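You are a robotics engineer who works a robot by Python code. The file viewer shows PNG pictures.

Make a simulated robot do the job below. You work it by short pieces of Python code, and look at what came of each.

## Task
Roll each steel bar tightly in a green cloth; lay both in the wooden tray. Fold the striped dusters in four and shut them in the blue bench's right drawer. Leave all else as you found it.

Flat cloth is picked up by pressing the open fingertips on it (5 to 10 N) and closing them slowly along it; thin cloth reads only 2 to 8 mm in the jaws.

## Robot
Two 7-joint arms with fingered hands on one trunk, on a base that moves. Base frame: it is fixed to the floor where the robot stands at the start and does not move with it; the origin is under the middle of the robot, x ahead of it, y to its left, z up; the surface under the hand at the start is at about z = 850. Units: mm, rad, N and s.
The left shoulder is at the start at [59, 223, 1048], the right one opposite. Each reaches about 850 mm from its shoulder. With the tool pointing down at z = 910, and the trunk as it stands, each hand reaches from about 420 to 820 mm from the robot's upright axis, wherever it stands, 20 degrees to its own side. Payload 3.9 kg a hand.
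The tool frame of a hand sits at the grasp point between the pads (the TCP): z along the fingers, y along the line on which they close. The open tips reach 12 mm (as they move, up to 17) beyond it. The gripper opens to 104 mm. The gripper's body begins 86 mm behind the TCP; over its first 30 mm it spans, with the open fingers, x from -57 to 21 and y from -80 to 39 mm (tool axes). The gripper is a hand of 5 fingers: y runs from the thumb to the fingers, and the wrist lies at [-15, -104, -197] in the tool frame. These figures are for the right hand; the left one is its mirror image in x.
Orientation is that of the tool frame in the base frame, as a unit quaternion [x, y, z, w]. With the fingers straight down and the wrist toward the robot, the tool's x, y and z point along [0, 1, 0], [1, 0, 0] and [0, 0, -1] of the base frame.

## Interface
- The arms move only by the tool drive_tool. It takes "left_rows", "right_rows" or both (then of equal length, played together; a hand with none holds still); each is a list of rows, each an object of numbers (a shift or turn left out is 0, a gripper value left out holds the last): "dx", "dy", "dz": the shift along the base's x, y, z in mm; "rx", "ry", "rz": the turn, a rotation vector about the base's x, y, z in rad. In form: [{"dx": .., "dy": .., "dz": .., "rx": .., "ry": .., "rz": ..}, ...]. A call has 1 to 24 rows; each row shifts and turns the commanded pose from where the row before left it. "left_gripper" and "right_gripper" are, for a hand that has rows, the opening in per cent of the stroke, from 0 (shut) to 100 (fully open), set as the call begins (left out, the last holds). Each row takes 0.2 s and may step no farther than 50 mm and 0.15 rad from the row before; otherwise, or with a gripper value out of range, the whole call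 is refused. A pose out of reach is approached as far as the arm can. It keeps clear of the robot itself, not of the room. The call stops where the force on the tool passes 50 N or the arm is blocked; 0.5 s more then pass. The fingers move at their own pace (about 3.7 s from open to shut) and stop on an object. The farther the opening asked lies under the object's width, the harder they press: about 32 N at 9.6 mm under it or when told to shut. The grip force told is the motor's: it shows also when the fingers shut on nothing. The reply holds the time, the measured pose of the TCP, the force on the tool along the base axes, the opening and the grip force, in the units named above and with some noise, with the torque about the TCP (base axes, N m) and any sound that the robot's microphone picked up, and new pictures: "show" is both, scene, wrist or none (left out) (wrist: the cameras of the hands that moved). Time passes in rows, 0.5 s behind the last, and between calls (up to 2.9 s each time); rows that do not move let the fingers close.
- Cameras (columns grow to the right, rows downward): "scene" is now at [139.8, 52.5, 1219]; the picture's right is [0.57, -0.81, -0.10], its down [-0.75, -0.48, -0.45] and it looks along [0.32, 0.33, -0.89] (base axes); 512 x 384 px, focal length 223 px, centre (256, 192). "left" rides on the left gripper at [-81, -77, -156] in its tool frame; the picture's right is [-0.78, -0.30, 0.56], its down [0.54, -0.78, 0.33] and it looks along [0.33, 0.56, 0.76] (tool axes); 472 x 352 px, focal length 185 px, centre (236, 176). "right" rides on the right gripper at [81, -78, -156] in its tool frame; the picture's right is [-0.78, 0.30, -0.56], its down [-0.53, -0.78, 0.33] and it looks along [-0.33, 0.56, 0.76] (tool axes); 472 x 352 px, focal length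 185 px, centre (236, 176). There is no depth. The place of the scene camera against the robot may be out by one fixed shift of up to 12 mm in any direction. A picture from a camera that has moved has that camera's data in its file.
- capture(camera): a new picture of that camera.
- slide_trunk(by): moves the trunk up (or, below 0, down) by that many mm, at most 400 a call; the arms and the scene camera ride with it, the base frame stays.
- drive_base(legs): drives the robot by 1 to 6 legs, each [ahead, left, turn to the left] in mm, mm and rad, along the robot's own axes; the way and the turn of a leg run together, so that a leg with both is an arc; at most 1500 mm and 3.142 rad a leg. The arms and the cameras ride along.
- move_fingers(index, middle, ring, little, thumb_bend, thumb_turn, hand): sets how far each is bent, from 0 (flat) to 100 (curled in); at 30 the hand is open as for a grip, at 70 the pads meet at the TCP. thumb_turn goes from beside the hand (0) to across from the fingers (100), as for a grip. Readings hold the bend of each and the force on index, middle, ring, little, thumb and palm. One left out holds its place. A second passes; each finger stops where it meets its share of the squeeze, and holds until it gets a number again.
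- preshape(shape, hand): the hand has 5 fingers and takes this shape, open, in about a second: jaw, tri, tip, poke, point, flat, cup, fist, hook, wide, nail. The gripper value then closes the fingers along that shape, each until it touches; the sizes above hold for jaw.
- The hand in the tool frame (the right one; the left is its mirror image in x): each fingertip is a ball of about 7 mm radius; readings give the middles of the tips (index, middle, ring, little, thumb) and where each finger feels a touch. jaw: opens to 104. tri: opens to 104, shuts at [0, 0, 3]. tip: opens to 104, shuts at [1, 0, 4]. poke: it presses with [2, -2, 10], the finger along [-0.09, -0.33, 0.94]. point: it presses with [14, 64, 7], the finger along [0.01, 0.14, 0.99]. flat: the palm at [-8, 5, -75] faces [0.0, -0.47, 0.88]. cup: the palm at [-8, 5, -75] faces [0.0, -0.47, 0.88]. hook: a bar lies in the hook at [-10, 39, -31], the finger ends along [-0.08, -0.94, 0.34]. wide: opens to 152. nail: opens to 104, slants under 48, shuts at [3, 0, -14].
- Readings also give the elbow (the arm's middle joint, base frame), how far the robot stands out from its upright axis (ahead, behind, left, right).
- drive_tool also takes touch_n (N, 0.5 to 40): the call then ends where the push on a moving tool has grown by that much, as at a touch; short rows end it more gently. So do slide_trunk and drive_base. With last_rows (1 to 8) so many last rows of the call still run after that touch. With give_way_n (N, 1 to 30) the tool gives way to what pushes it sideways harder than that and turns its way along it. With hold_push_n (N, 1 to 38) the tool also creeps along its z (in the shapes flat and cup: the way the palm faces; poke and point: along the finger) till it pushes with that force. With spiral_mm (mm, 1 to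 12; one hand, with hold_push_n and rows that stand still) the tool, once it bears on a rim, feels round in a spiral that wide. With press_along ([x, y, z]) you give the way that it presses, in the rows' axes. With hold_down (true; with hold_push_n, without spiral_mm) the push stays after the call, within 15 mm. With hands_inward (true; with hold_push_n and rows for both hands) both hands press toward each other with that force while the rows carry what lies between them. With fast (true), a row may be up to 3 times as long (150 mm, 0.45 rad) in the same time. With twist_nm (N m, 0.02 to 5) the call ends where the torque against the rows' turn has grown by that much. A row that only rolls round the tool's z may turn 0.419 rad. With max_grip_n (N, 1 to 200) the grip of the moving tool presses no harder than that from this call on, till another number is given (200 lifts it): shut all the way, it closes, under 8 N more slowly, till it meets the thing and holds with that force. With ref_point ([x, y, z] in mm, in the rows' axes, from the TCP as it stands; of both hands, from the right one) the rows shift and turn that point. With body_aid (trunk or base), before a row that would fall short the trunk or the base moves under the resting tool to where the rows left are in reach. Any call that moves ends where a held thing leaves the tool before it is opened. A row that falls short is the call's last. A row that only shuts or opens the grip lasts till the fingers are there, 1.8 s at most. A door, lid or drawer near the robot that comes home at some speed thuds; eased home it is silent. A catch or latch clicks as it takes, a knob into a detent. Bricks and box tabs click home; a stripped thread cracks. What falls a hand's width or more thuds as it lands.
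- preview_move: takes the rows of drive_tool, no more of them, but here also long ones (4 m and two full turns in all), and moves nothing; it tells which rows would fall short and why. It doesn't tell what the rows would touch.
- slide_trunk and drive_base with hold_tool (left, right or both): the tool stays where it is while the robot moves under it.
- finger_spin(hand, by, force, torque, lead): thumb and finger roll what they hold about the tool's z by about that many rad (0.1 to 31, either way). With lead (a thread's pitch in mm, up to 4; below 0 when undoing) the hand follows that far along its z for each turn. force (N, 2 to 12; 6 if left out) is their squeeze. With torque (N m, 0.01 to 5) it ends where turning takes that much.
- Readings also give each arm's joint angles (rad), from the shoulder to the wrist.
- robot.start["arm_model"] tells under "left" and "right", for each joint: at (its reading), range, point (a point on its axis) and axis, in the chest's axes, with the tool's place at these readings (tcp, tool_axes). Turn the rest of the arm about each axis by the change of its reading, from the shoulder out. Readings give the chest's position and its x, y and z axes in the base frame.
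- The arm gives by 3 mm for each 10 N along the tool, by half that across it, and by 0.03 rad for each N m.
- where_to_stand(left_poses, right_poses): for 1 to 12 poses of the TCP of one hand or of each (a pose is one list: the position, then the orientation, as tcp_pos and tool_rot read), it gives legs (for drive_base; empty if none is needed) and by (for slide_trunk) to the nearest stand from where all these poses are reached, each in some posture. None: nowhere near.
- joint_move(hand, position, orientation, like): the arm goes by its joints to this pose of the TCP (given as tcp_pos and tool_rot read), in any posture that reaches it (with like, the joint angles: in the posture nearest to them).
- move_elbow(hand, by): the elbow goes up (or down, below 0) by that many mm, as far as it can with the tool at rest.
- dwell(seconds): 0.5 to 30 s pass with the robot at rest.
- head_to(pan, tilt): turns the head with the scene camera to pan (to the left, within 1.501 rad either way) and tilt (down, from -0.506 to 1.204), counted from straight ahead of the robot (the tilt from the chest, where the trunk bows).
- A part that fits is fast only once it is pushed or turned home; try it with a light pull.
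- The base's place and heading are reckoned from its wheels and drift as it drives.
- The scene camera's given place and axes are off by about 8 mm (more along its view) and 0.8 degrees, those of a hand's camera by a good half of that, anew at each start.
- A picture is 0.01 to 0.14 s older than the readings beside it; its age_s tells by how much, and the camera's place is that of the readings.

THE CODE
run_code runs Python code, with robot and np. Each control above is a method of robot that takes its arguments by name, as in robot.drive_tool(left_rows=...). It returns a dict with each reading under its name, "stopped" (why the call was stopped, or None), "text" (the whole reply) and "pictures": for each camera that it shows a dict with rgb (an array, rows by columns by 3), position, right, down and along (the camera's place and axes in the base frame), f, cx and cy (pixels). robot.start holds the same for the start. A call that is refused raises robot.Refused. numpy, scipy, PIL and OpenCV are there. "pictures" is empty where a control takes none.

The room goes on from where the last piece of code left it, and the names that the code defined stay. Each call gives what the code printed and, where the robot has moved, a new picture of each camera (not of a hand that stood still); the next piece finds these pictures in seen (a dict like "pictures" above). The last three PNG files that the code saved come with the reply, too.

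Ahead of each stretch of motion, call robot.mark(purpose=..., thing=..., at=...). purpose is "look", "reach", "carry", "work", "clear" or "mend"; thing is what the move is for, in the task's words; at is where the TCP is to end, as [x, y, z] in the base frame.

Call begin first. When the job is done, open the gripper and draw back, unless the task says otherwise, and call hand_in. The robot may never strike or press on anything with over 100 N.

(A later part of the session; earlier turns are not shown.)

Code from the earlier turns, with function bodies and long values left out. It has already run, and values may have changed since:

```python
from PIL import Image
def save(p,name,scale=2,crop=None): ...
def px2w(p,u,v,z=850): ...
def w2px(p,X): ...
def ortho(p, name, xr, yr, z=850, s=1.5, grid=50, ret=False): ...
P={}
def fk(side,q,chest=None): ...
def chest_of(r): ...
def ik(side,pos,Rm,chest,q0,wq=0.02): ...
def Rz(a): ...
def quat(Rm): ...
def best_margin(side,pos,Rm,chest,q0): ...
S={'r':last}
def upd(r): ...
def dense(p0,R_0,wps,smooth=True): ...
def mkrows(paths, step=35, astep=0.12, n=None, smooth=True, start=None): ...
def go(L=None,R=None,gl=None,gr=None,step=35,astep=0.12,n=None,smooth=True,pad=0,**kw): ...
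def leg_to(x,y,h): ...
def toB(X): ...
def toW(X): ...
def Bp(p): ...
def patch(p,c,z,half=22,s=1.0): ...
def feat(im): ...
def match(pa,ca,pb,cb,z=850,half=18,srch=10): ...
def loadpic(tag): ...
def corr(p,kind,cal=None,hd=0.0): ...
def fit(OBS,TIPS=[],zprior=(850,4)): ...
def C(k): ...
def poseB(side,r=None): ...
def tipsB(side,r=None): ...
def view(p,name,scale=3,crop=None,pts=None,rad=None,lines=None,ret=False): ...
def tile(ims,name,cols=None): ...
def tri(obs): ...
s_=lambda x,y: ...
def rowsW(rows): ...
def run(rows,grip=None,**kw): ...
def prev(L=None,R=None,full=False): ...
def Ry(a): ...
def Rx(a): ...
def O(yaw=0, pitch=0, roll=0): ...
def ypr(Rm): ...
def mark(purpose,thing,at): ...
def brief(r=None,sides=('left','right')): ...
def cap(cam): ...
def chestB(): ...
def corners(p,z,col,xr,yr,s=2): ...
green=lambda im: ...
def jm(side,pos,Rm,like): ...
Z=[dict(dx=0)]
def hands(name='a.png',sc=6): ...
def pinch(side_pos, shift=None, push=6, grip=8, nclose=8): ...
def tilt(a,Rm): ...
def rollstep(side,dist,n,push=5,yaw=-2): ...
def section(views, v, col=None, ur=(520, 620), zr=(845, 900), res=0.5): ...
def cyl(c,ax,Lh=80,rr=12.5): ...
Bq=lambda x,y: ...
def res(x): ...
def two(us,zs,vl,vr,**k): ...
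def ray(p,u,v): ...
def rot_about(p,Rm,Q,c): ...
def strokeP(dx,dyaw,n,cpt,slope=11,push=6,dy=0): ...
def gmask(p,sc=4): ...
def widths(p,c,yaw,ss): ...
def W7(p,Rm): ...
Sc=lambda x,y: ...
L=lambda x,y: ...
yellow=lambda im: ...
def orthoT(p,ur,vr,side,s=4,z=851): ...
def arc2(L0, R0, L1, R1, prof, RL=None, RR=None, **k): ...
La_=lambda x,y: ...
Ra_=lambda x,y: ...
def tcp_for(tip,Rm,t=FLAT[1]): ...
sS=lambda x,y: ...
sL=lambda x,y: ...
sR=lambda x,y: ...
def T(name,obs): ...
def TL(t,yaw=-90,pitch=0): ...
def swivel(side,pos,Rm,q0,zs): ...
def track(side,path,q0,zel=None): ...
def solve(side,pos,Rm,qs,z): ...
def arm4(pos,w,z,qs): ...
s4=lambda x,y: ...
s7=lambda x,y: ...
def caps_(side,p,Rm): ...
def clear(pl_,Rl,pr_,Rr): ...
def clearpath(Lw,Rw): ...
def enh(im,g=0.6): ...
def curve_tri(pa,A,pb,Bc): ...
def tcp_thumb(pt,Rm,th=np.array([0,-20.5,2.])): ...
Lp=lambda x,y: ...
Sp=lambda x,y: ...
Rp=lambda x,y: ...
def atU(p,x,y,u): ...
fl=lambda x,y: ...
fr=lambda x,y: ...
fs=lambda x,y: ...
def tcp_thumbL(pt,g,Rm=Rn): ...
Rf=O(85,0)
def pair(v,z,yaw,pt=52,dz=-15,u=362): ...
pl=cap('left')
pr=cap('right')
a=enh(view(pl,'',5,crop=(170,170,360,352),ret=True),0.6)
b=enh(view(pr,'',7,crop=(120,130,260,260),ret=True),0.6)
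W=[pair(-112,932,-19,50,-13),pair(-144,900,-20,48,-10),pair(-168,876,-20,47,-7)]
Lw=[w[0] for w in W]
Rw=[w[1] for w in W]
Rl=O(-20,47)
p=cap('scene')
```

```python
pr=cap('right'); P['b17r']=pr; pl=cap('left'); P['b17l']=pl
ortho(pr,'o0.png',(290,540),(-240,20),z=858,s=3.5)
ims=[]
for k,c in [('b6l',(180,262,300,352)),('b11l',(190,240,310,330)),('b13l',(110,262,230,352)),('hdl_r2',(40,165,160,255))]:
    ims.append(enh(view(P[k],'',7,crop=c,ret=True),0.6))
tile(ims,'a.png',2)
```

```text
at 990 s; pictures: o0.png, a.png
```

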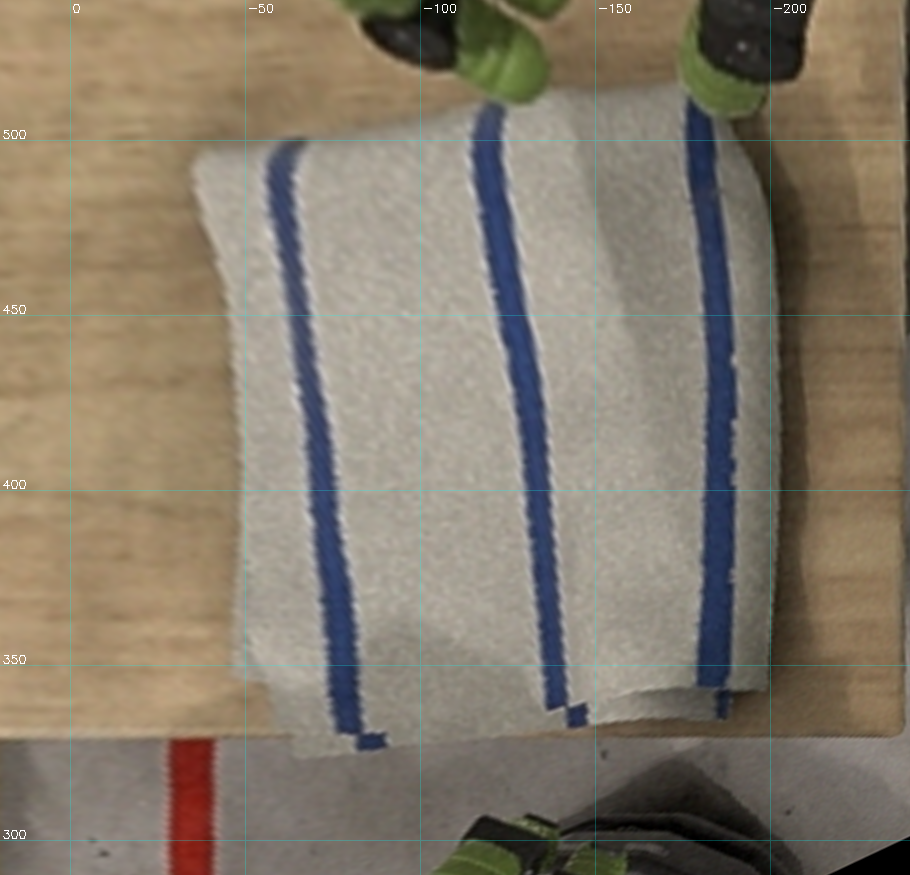

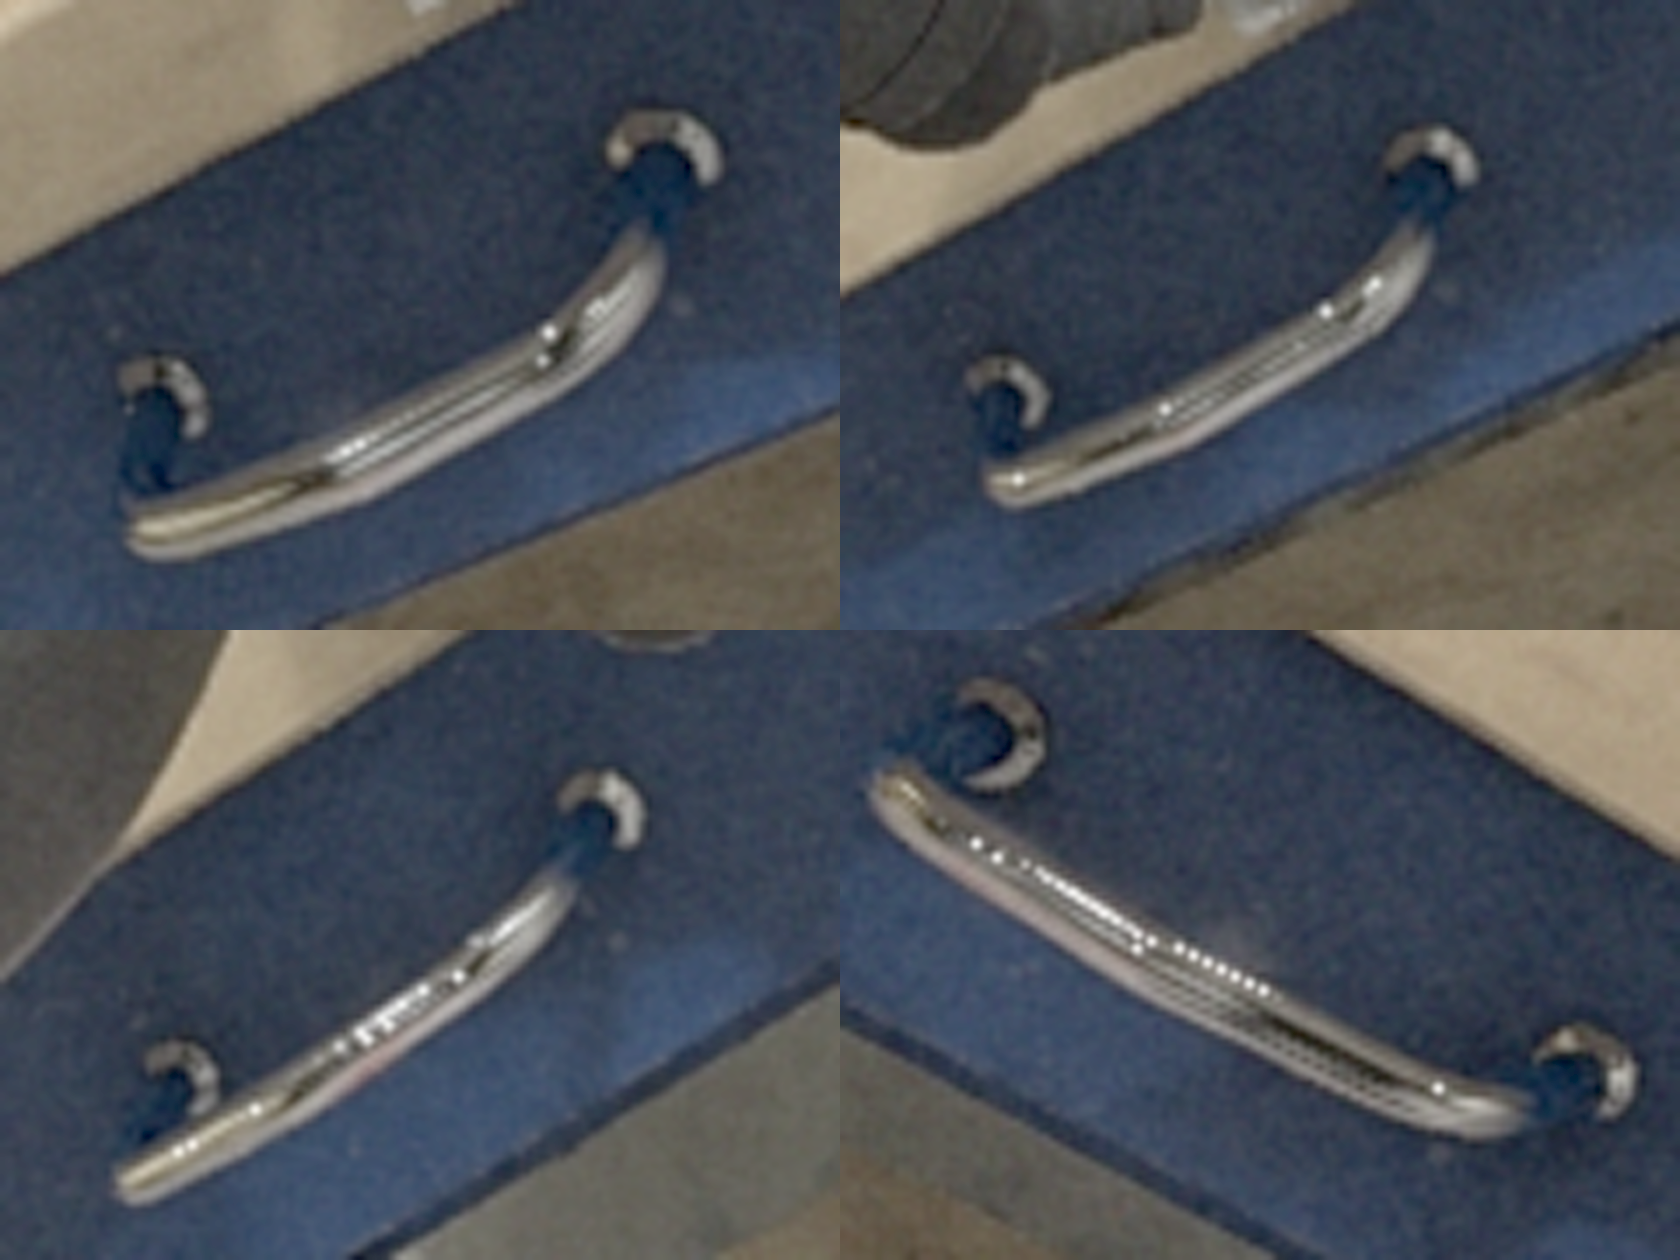

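```python
f1=lambda x,y:(P['b6l'],(180+x/7,262+y/7)); f2=lambda x,y:(P['b11l'],(190+x/7,240+y/7)); f3=lambda x,y:(P['b13l'],(110+x/7,262+y/7)); f4=lambda x,y:(P['hdl_r2'],(40+x/7,165+y/7))
fL=T('footL',[f1(162,398),f2(166,392),f3(180,452),f4(157,103)])
fR=T('footR',[f1(664,160),f2(590,168),f3(600,182),f4(746,440)])
T('footL',[f1(162,398),f2(166,392),f3(180,452)]);T('footR',[f1(664,160),f2(590,168),f3(600,182)])
T('mid',[f1(452,420),f2(412,379),f3(378,415)])
zc=(fL[2]+fR[2])/2
for f,pts_ in [(f1,[(160,535),(345,480),(452,420),(560,360),(635,270)]),(f2,[(175,485),(325,428),(412,379),(498,330),(565,265)]),(f3,[(145,555),(285,475),(378,415),(470,355),(550,270)]),(f4,[(55,165),(120,210),(310,335),(430,395),(560,455),(640,480)])]:
    print([px2w(f(x,y)[0],*f(x,y)[1],zc).round(0).tolist()[:2] for x,y in pts_])
# drawer front outline from b12 left view
q=P['b13l']
print('front', atU(q,352,237,fL[0]).round(0), atU(q,311,176,fL[0]).round(0), atU(q,170,328,fL[0]).round(0))
print(S['r'].keys())
print(S['r']['text'])
```

```text
footL [377.3 245.6 750.1] [[0.0, 0.3], [-0.0, -0.0], [0.1, -0.6], [-0.5, 0.2]]
footR [378.3 119.  749.9] [[-0.3, -0.4], [-0.1, -0.0], [-0.0, -0.2], [-0.3, 0.7]]
footL [378.6 246.9 749.2] [[-0.0, 0.3], [-0.1, 0.1], [0.2, -0.4]]
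footR [377.4 118.6 750. ] [[-0.0, -0.2], [0.1, 0.1], [-0.0, -0.0]]
mid [340.9 164.8 747.5] [[-1.0, 0.4], [0.6, 0.1], [0.3, -0.4]]
[[341.0, 228.0], [335.0, 183.0], [337.0, 161.0], [340.0, 139.0], [352.0, 124.0]]
[[342.0, 229.0], [336.0, 186.0], [338.0, 164.0], [340.0, 142.0], [349.0, 126.0]]
[[337.0, 224.0], [334.0, 184.0], [335.0, 160.0], [335.0, 136.0], [350.0, 122.0]]
[[342.0, 233.0], [339.0, 220.0], [335.0, 183.0], [337.0, 163.0], [340.0, 141.0], [346.0, 128.0]]
front [ 377. -137.  688.] [ 377. -138.  801.] [377. 195. 716.]
dict_keys(['stopped', 'text', 't', 'left_tcp_pos', 'left_tool_rot', 'left_wrist_force', 'left_torque', 'left_finger_gap', 'left_grip_force', 'left_shape', 'left_bend', 'left_finger forces', 'left_fingertips', 'left_joint angles', 'left_elbow', 'right_tcp_pos', 'right_tool_rot', 'right_wrist_force', 'right_torque', 'right_finger_gap', 'right_grip_force', 'right_shape', 'right_bend', 'right_finger forces', 'right_fingertips', 'right_joint angles', 'right_elbow', "right joints allow a turn about the tool's z of", 'trunk travel left (down, up)', 'robot x, y, heading', 'stands out', 'chest position', 'chest axes', 'head pan, tilt', 'pictures'])
t: 990.0
left_tcp_pos: [320.4, -83.4, 883.8]
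left_tool_rot: [0.681, 0.616, 0.266, 0.294]
left_wrist_force: [0.3, 0.7, -0.2]
left_torque: [-0.05, 0.02, -0.08]
left_finger_gap: 16.3
left_grip_force: 0.1
left_shape: tri
left_bend: [64.0, 64.0, 95.0, 96.0, 64.0, 100.0]
left_finger forces: [0.0, 0.1, 0.0, 0.2, 0.1, 0.0]
left_fingertips: [[-9.2, 14.1, 4.3], [9.1, 15.1, 4.5], [25.1, -6.5, -55.7], [36.8, -8.3, -62.1], [-0.1, -15.0, 3.4]]
left_joint angles: [0.99, -0.148, -1.59, 1.677, -0.536, -1.482, 1.417]
left_elbow: [87.0, 255.0, 913.0]
right_tcp_pos: [498.7, -79.2, 946.2]
right_tool_rot: [0.023, 1.0, 0.002, 0.002]
right_wrist_force: [0.0, -0.3, 0.4]
right_torque: [0.02, 0.0, 0.01]
right_finger_gap: 23.8
right_grip_force: 0.0
right_shape: tri
right_bend: [61.0, 61.0, 95.0, 96.0, 60.0, 100.0]
right_finger forces: [0.1, 0.1, 0.0, 0.0, 0.0, 0.0]
right_fingertips: [[8.8, 18.1, 4.6], [-8.2, 19.9, 3.8], [-24.5, -6.7, -55.3], [-37.1, -7.2, -61.9], [-0.6, -19.6, 3.3]]
right_joint angles: [1.546, 0.661, -1.175, 0.927, 1.864, -1.45, -1.065]
right_elbow: [229.0, -292.0, 1090.0]
right joints allow a turn about the tool's z of: [3.491, -0.349]
trunk travel left (down, up): [-233.0, 159.0]
robot x, y, heading: [-158.8, 40.7, 0.221]
stands out: [680.0, 400.0, 280.0, 480.0]
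chest position: [-159.7, 38.4, 1117.0]
chest axes: [[0.9715, 0.218, -0.0932], [-0.2187, 0.9758, 0.0021], [0.0914, 0.0183, 0.9956]]
head pan, tilt: [0.0, 0.899]
at 990 s; pictures: none, as the robot has not moved
```

```python
Rh=O(0,78)
Lw=[((272,-90,875),O(-16,52)),((262,30,830),O(-12,62)),((262,150,770),O(-4,75)),((290,182,752),Rh),((341,182,749),Rh),((260,182,749),Rh),((190,182,749),Rh)]
prev(L=Lw)
ch=chestB()
```

```text
PREV: every row is in reach
at 990 s; pictures: scene
```

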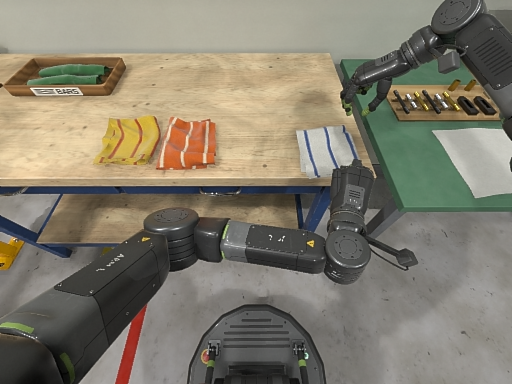

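```python
mark('reach','right drawer: handle',(341,182,749))
go(L=Lw[:4],gl=32,step=35)
brief(); print(tipsB('left').round(0))
pl=cap('left'); P['h1']=pl
bar=[(378,246,750),(350,240,750),(339,222,750),(335,182.5,750),(339,143,750),(350,125,750),(378,119,750)]
Image.fromarray(enh(view(pl,'',2.5,lines=[bar],ret=True),0.7)).save('a.png')
```

```text
t 992.7 stopped: None
  left [289.8 182.8 752.7] [ 0.9 78.1 -0.6] F [ 0.4  1.  -0.5] gap 33.7 grip 0.0 ff [0.1, 0.0, 0.0, 0.0, 0.1, 0.0] elb [ 46. 444. 865.] m 0.26 j6
  right [ 470.  -184.2  945.8] [75.   0.2 -0.1] F [ 0.1 -0.2  0.1] gap 23.8 grip 0.0 ff [0.0, 0.1, 0.1, 0.0, 0.1, 0.0] elb [ 161. -334. 1090.] m 0.56 j6
[[299. 173. 774.]
 [299. 192. 775.]
 [234. 208. 758.]
 [227. 219. 757.]
 [288. 183. 728.]]
at 993 s; pictures: scene, left, a.png
```

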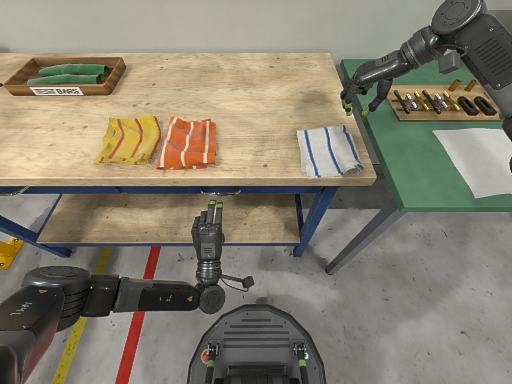

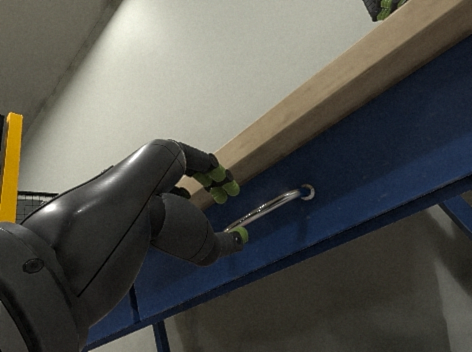

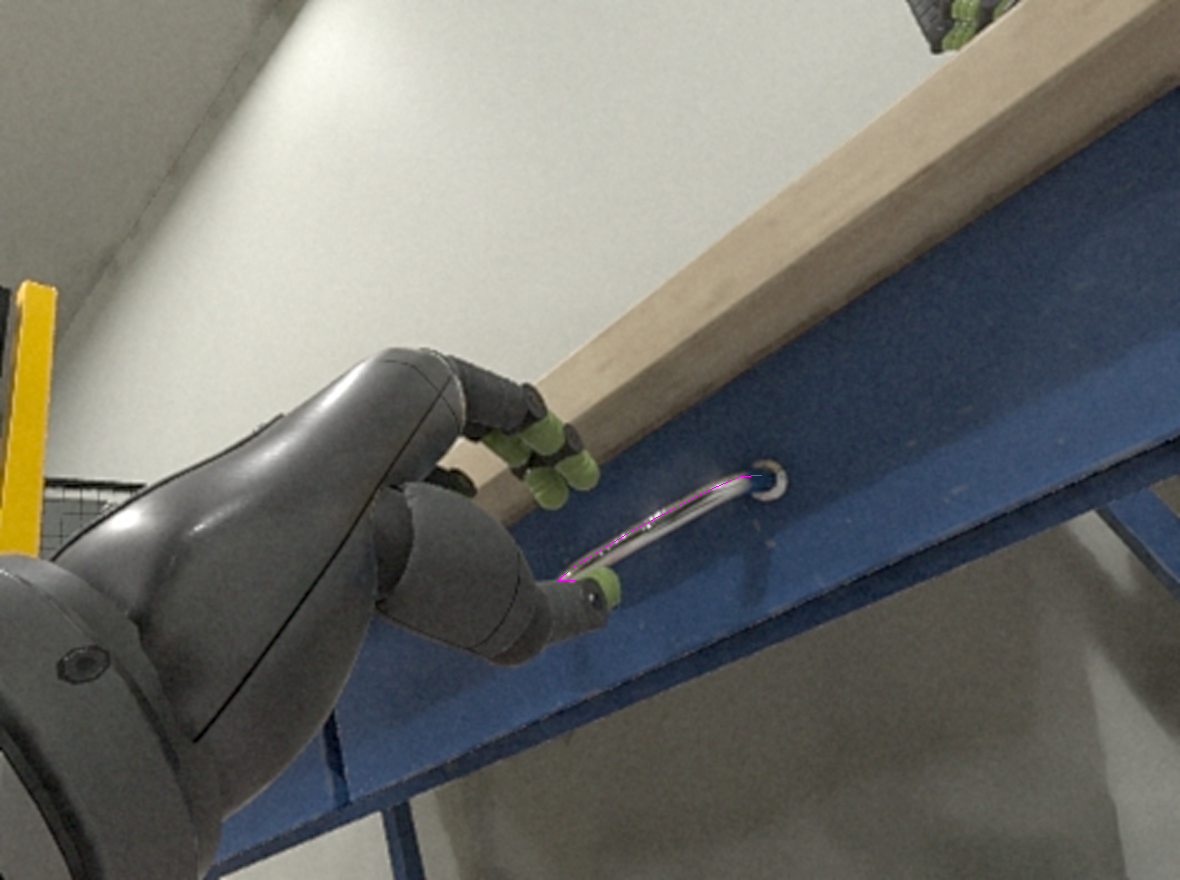

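```python
go(L=[((342,182.5,747),Rh)],step=12,touch_n=6); brief(sides=['left'])
if not S['r']['stopped']:
    run({'left':Z*6},{'left':0},max_grip_n=32); brief(sides=['left']); print(S['r']['left_fingertips'])
pl=cap('left'); Image.fromarray(enh(view(pl,'',5,crop=(150,120,350,280),ret=True),0.6)).save('a.png')
```

```text
t 995.4 stopped: None
  left [342.5 182.4 747.5] [ 0.1 78.  -0.2] F [-0.1 -0.2  0. ] gap 33.7 grip 0.0 ff [0.1, 0.0, 0.0, 0.0, 0.1, 0.0] elb [ 61. 432. 869.] m 0.37 j6
t 998.3 stopped: None
  left [343.5 182.4 747.7] [ 0.1 78.  -0.2] F [ 3.  -0.4  0.5] gap 6.1 grip 31.7 ff [18.0, 13.8, 0.0, 0.0, 29.0, 0.0] elb [ 62. 432. 869.] m 0.37 j6
[[-10.5, 9.7, 3.6], [10.4, 11.0, 3.4], [24.7, -4.5, -65.0], [36.8, -6.2, -70.3], [-0.2, -9.3, 1.6]]
at 998 s; pictures: scene, left, a.png
```

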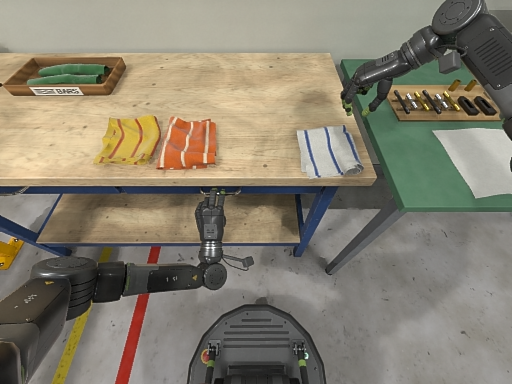

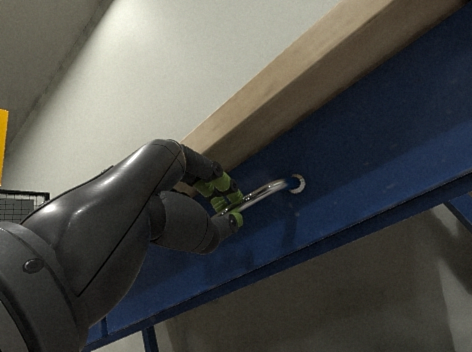

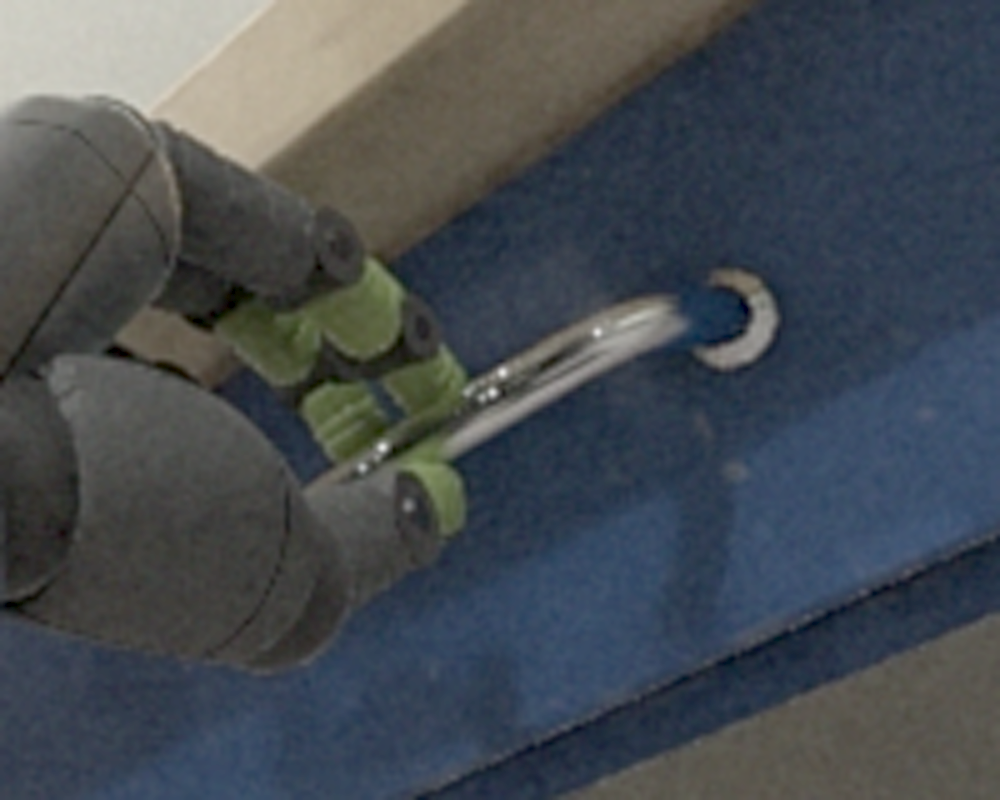

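```python
mark('work','right drawer: pull it open',(203,182,748))
run({'left':[dict(dx=-5)]*6},touch_n=30); brief(sides=['left'])
if not S['r']['stopped'] and S['r']['left_finger_gap']>3:
    run({'left':[dict(dx=-11)]*10},give_way_n=8); brief(sides=['left'])
print([l for l in S['r']['text'].split('\n') if 'sound' in l.lower()])
p=cap('scene'); view(p,'s0.png',2)
```

```text
t 1000.0 stopped: None
  left [314.  182.5 747.9] [ 0.8 78.3 -0.8] F [3.6 0.9 1.4] gap 6.1 grip 31.6 ff [20.4, 13.5, 0.0, 0.1, 29.7, 0.1] elb [ 54. 438. 867.] m 0.30 j6
t 1002.5 stopped: None
  left [203.7 181.4 747.5] [-0.3 78.   0.1] F [ 3.5 -1.4  0.1] gap 6.5 grip 31.6 ff [14.8, 14.9, 0.0, 0.1, 29.0, 0.1] elb [  6. 452. 849.] m 0.16 j6
[]
at 1003 s; pictures: scene, left, s0.png
```

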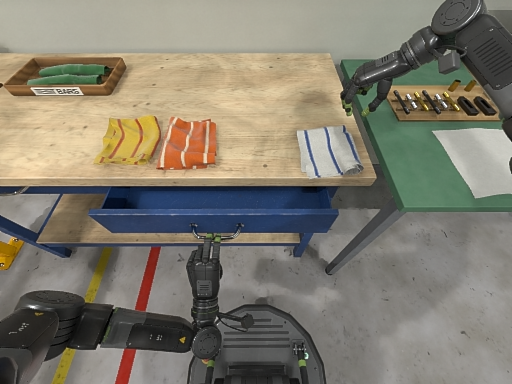

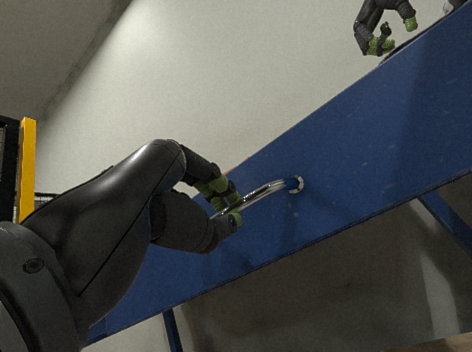

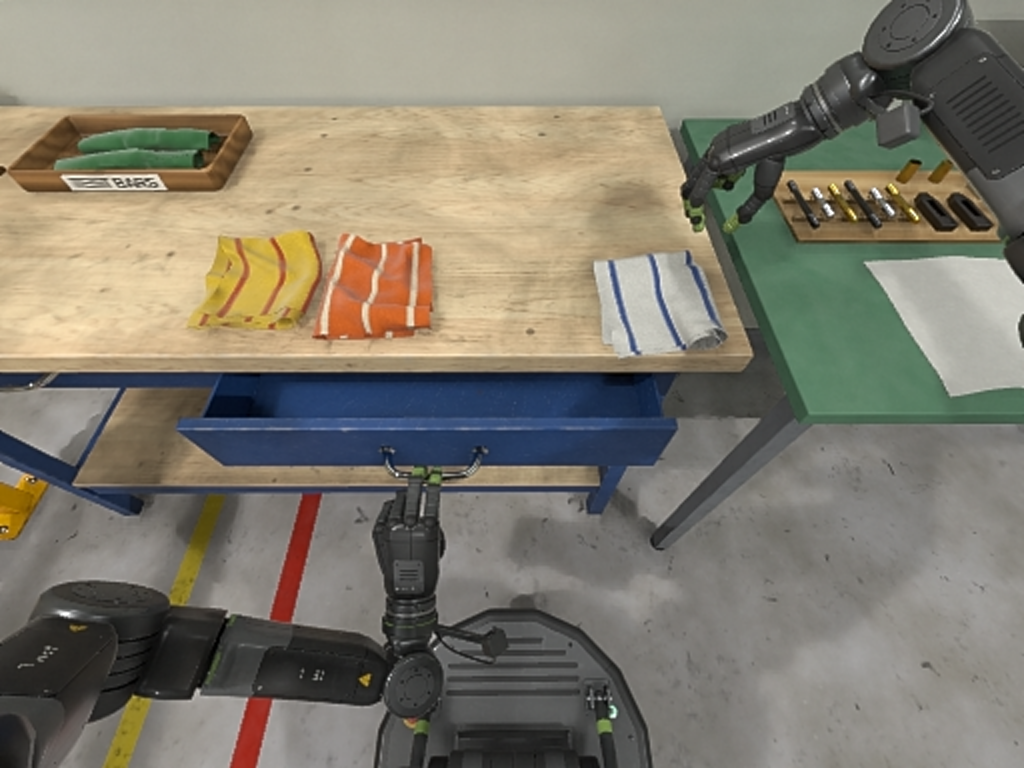

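```python
mark('work','right drawer: pull it open',(-10,182,748))
upd(robot.drive_base(legs=[[-215,0,0]],touch_n=10)); brief()
print(toB([*S['r']['robot x, y, heading'][:2],0]),S['r']['robot x, y, heading'])
p=cap('scene'); P['d1']=p; view(p,'s0.png',2)
```

```text
t 1007.3 stopped: None
  left [-11.2 183.5 747.5] [-0.3 78.   0.1] F [3.1 2.1 0.1] gap 6.8 grip 31.9 ff [15.2, 15.2, 0.0, 0.0, 28.9, 0.0] elb [-208.  455.  850.] m 0.16 j6
  right [ 253.2 -184.5  945.6] [74.8  0.2 -0.1] F [-0.1 -0.2  0.2] gap 23.8 grip 0.1 ff [0.1, 0.1, 0.0, 0.0, 0.0, 0.1] elb [ -57. -333. 1090.] m 0.56 j6
[-359.66945305   76.94163073    0.        ] [-367.8, -2.3, 0.217]
at 1007 s; pictures: scene, right, left, s0.png
```

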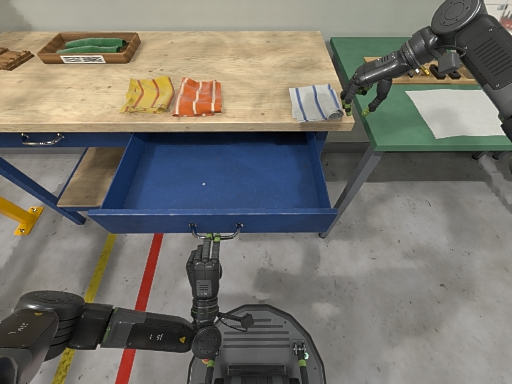

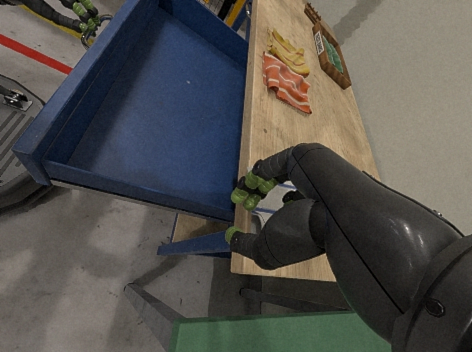

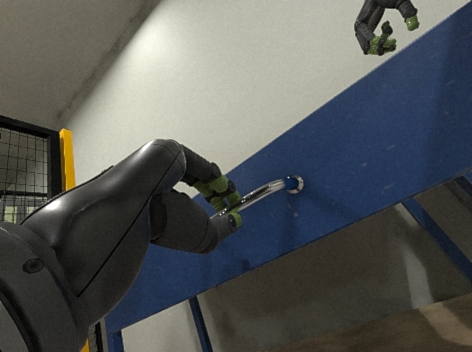

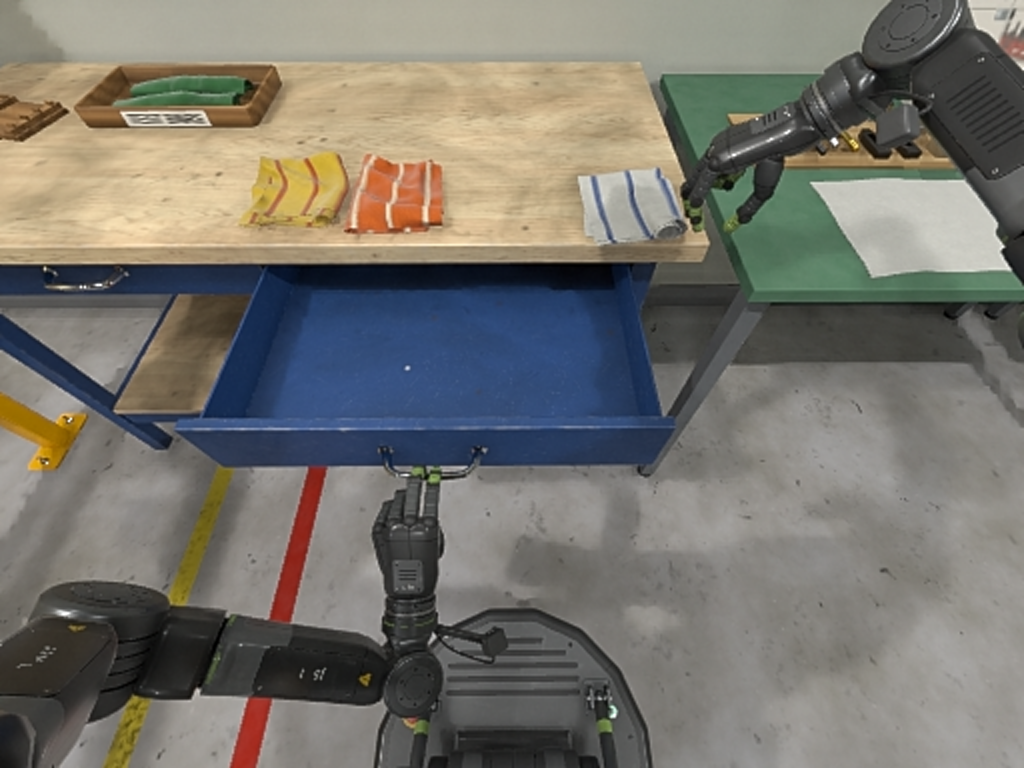

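```python
pr=cap('right'); P['d1r']=pr; ps=P['d1']
Image.fromarray(enh(view(pr,'',4,crop=(0,0,270,240),ret=True),0.6)).save('a.png')
Image.fromarray(enh(view(ps,'',5,crop=(75,110,355,250),ret=True),0.6)).save('b.png')
T('speck',[(pr,(187.5,82.5)),(ps,(204,184))])
```

```text
speck [201.3 249.8 700.1] [[0.3, -0.1], [0.2, 0.3]]
at 1007 s; pictures: a.png, b.png
```

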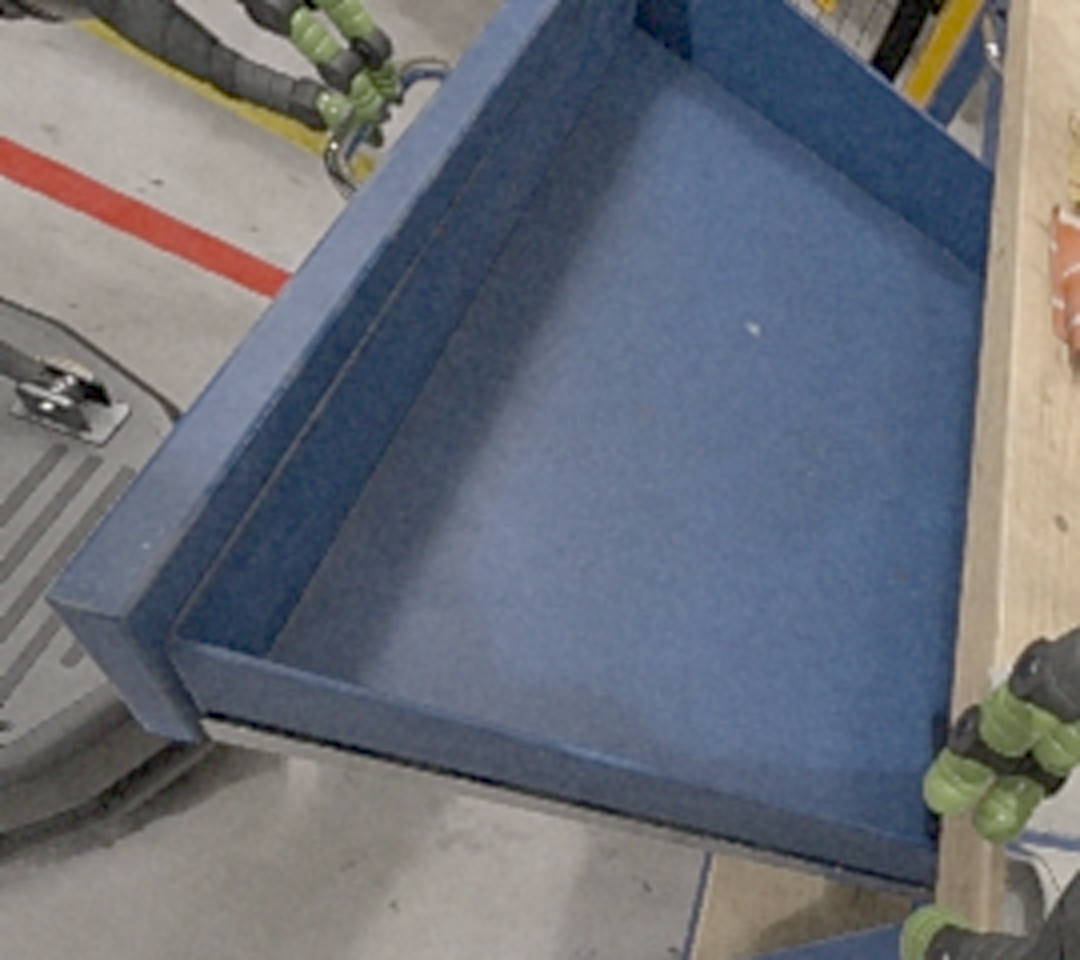

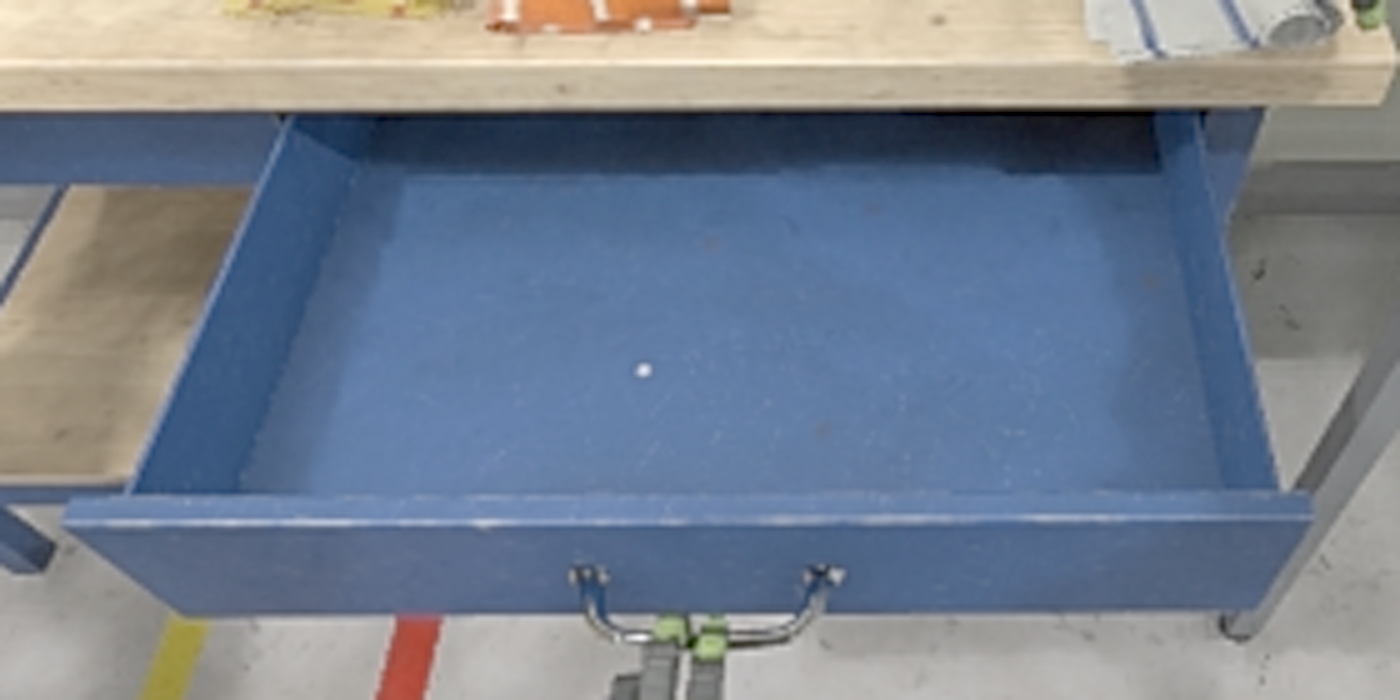

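```python
fr=lambda x,y:(pr,(x/4,y/4)); fs=lambda x,y:(ps,(75+x/5,110+y/5))
T('front top right outer',[fr(50,598),fs(1311,518)]); T('front top right inner',[fr(122,617),fs(1309,492)])
print('bottom corner L',px2w(pr,637/4,30/4,700).round(0),'front wall bottom',px2w(pr,270/4,655/4,700).round(0))
print('bottom sides',px2w(ps,75+240/5,110+490/5,700).round(0),px2w(ps,75+365/5,110+140/5,700).round(0),px2w(ps,75+1220/5,110+488/5,700).round(0),px2w(ps,75+1158/5,110+150/5,700).round(0))
print('side top',atU(pr,172/4,638/4,43).round(0))
for z in (770,780,790): print(z,px2w(ps,75+133/5,110+490/5,z).round(0),px2w(ps,75+1281/5,110+488/5,z).round(0))
print('edge',px2w(ps,75+700/5,110+62/5,850).round(0), atU(ps,75+700/5,110+108/5,326).round(0))
ortho(ps,'o0.png',(290,600),(-240,540),z=856,s=2)
```

```text
front top right outer [  29.8 -131.   807.6] [[0.7, -0.2], [0.2, 0.1]]
front top right inner [  44.9 -131.9  808.9] [[-0.3, 0.1], [-0.1, -0.1]]
bottom corner L [ 55. 491. 700.] front wall bottom [ 52. -92. 700.]
bottom sides [111. 493. 700.] [426. 497. 700.] [ 109. -122.  700.] [ 412. -123.  700.]
side top [  43. -119.  765.]
770 [ 72. 505. 770.] [  69. -133.  770.]
780 [ 66. 497. 780.] [  64. -129.  780.]
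790 [ 60. 489. 790.] [  58. -126.  790.]
edge [332. 203. 850.] [326. 207. 818.]
at 1007 s; pictures: o0.png
```

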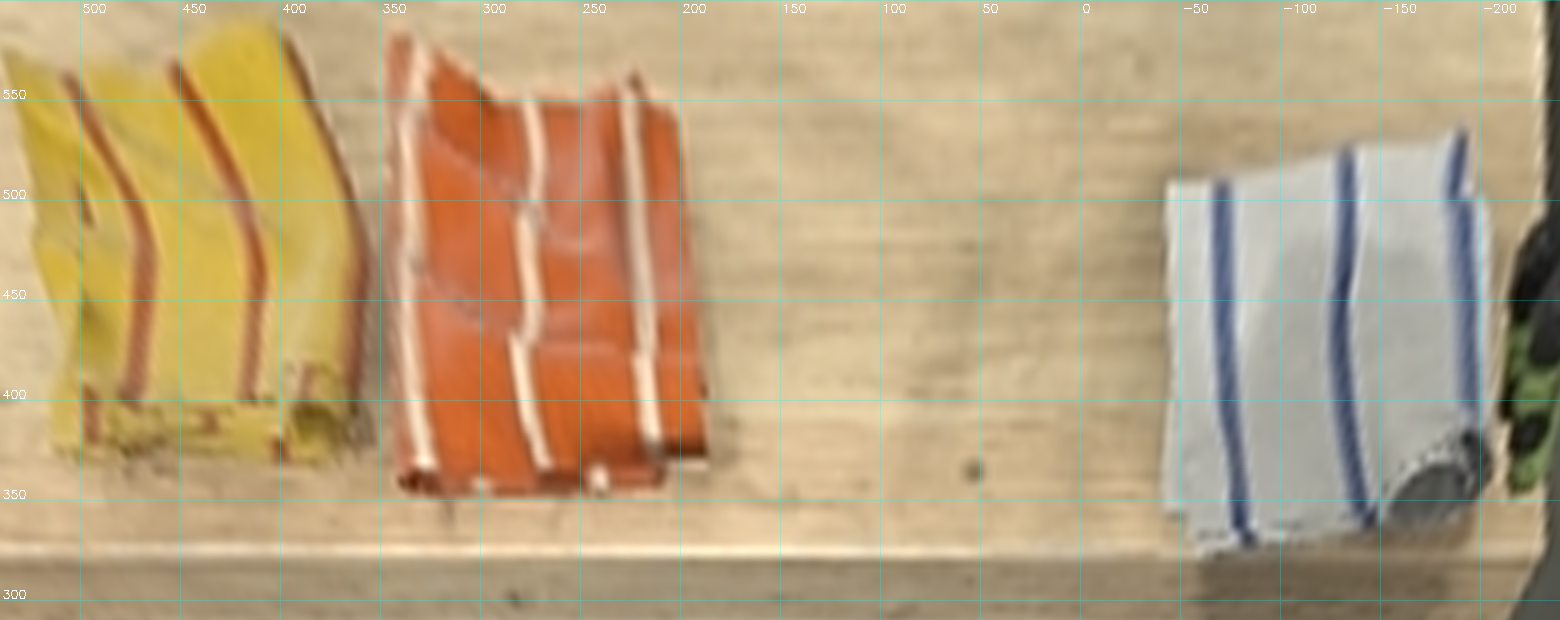

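```python
mark('work','right drawer: pull it open',(-61,182,748))
upd(robot.drive_base(legs=[[-50,0,0]],touch_n=7)); brief()
print(toB([*S['r']['robot x, y, heading'][:2],0]),S['r']['robot x, y, heading'])
p=cap('scene'); P['d2']=p; view(p,'s0.png',2)
```

```text
t 1008.8 stopped: None
  left [-61.6 183.3 747.5] [-0.9 78.   0.6] F [2.6 1.1 0.1] gap 6.8 grip 31.5 ff [14.6, 14.9, 0.0, 0.0, 29.3, 0.0] elb [-258.  455.  850.] m 0.16 j6
  right [ 201.5 -185.   946.2] [74.8  0.2 -0.2] F [-0.1 -0.1 -0.1] gap 23.8 grip 0.2 ff [0.0, 0.1, 0.0, 0.0, 0.1, 0.0] elb [-107. -333. 1090.] m 0.56 j6
[-410.39148873   79.11305822    0.        ] [-417.8, -11.1, 0.213]
at 1009 s; pictures: scene, right, left, s0.png
```

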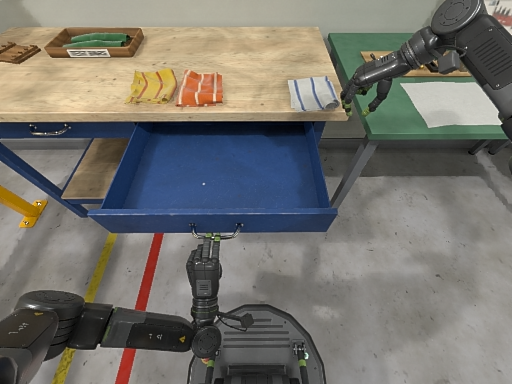

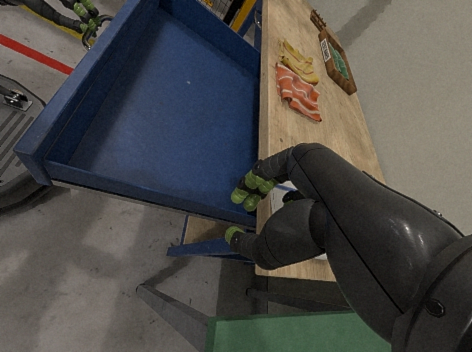

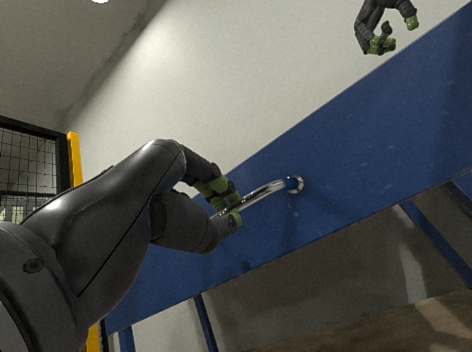

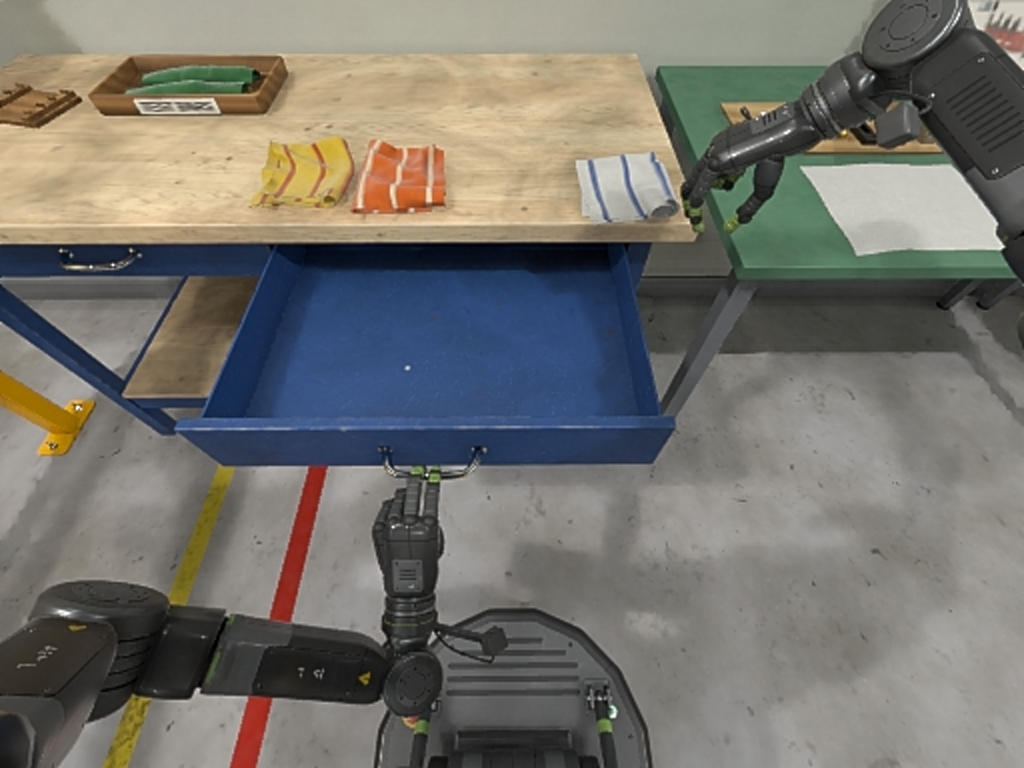

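```python
Lw=[((-88,188,750),O(-6,77)),((-92,225,820),O(-14,66)),((-40,265,920),O(-12,52)),((90,280,950),O(-8,45))]
Rw=[((205,-180,946),O(68,0)),((220,-160,945),O(45,10)),((245,-135,935),O(22,30)),((268,-122,915),O(8,45))]
prev(L=Lw,R=Rw); clearpath(Lw,Rw)
```

```text
PREV: left hand would fall short: row 3, 4 (row 3: joint 4 at its end (1 is at the shoulder); short by 41.0 mm and 0.087 rad; another posture of the arm reaches the last pose; with body_aid the robot looks for a place from which the rows are in reach)
clear [(np.float64(444.9), 4, 4), (np.float64(454.9), 4, 0), (np.float64(359.9), 4, 0), (np.float64(296.1), 0, 0)]
at 1009 s; pictures: scene
```

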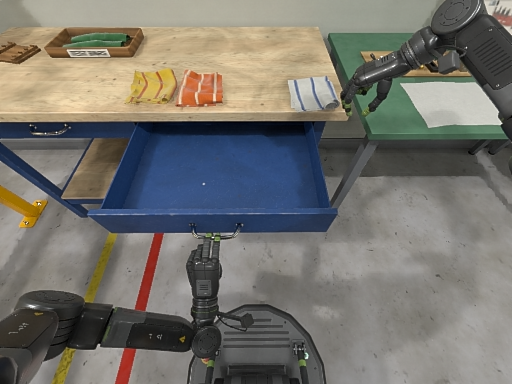

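```python
Lw=[((-92,186,750),O(-4,77)),((-85,190,830),O(-8,75)),((0,205,880),O(-10,66)),((160,250,925),O(-8,50))]
prev(L=Lw,R=Rw); clearpath(Lw,Rw)
```

```text
PREV: every row is in reach
clear [(np.float64(444.9), 4, 4), (np.float64(425.0), 4, 0), (np.float64(306.5), 4, 0), (np.float64(237.6), 0, 0)]
at 1009 s; pictures: scene
```

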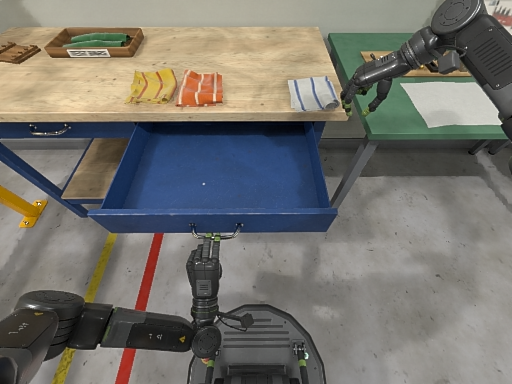

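```python
mark('clear','right drawer: handle',(160,250,925))
run({'left':Z*4},{'left':26})
Rw=[((205,-180,946),O(70,0)),((225,-160,945),O(48,8)),((255,-135,935),O(22,30)),((285,-122,915),O(8,45))]
go(L=Lw[:1],R=Rw[:1],gr=26,step=15)
go(L=Lw[1:],R=Rw[1:],step=35)
brief()
mark('reach','blue-striped duster',(375,-122,915))
upd(robot.drive_base(legs=[[90,0,0.004]])); brief()
print(toB([*S['r']['robot x, y, heading'][:2],0]),S['r']['robot x, y, heading'])
p=cap('scene'); P['d3']=p; view(p,'s0.png',2)
```

```text
t 1016.3 stopped: None
  left [159.4 250.1 925. ] [-8.1 50.1  0. ] F [ 0.  -0.4  0.3] gap 25.5 grip 0.0 ff [0.1, 0.0, 0.0, 0.0, 0.0, 0.1] elb [-204.  558. 1008.] m 0.42 j4
  right [ 285.1 -122.   914.4] [ 7.8 44.7 -0.1] F [ 0.2  0.3 -0.9] gap 27.2 grip 0.0 ff [0.1, 0.0, 0.1, 0.0, 0.0, 0.0] elb [-173. -335.  937.] m 0.92 j4
t 1018.1 stopped: None
  left [247.9 252.9 925.4] [-7.8 50.1 -0. ] F [-0.1 -0.5  0.5] gap 25.5 grip 0.1 ff [0.1, 0.0, 0.1, 0.0, 0.0, 0.0] elb [-116.  559. 1008.] m 0.41 j4
  right [ 375.5 -118.6  914.7] [ 8.1 44.7 -0.1] F [-0.2  0.  -0.3] gap 27.2 grip 0.0 ff [0.0, 0.0, 0.1, 0.1, 0.0, 0.0] elb [ -81. -334.  940.] m 0.92 j4
[-322.86283519   74.35650377    0.        ] [-331.3, 3.1, 0.222]
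at 1018 s; pictures: scene, right, left, s0.png
```

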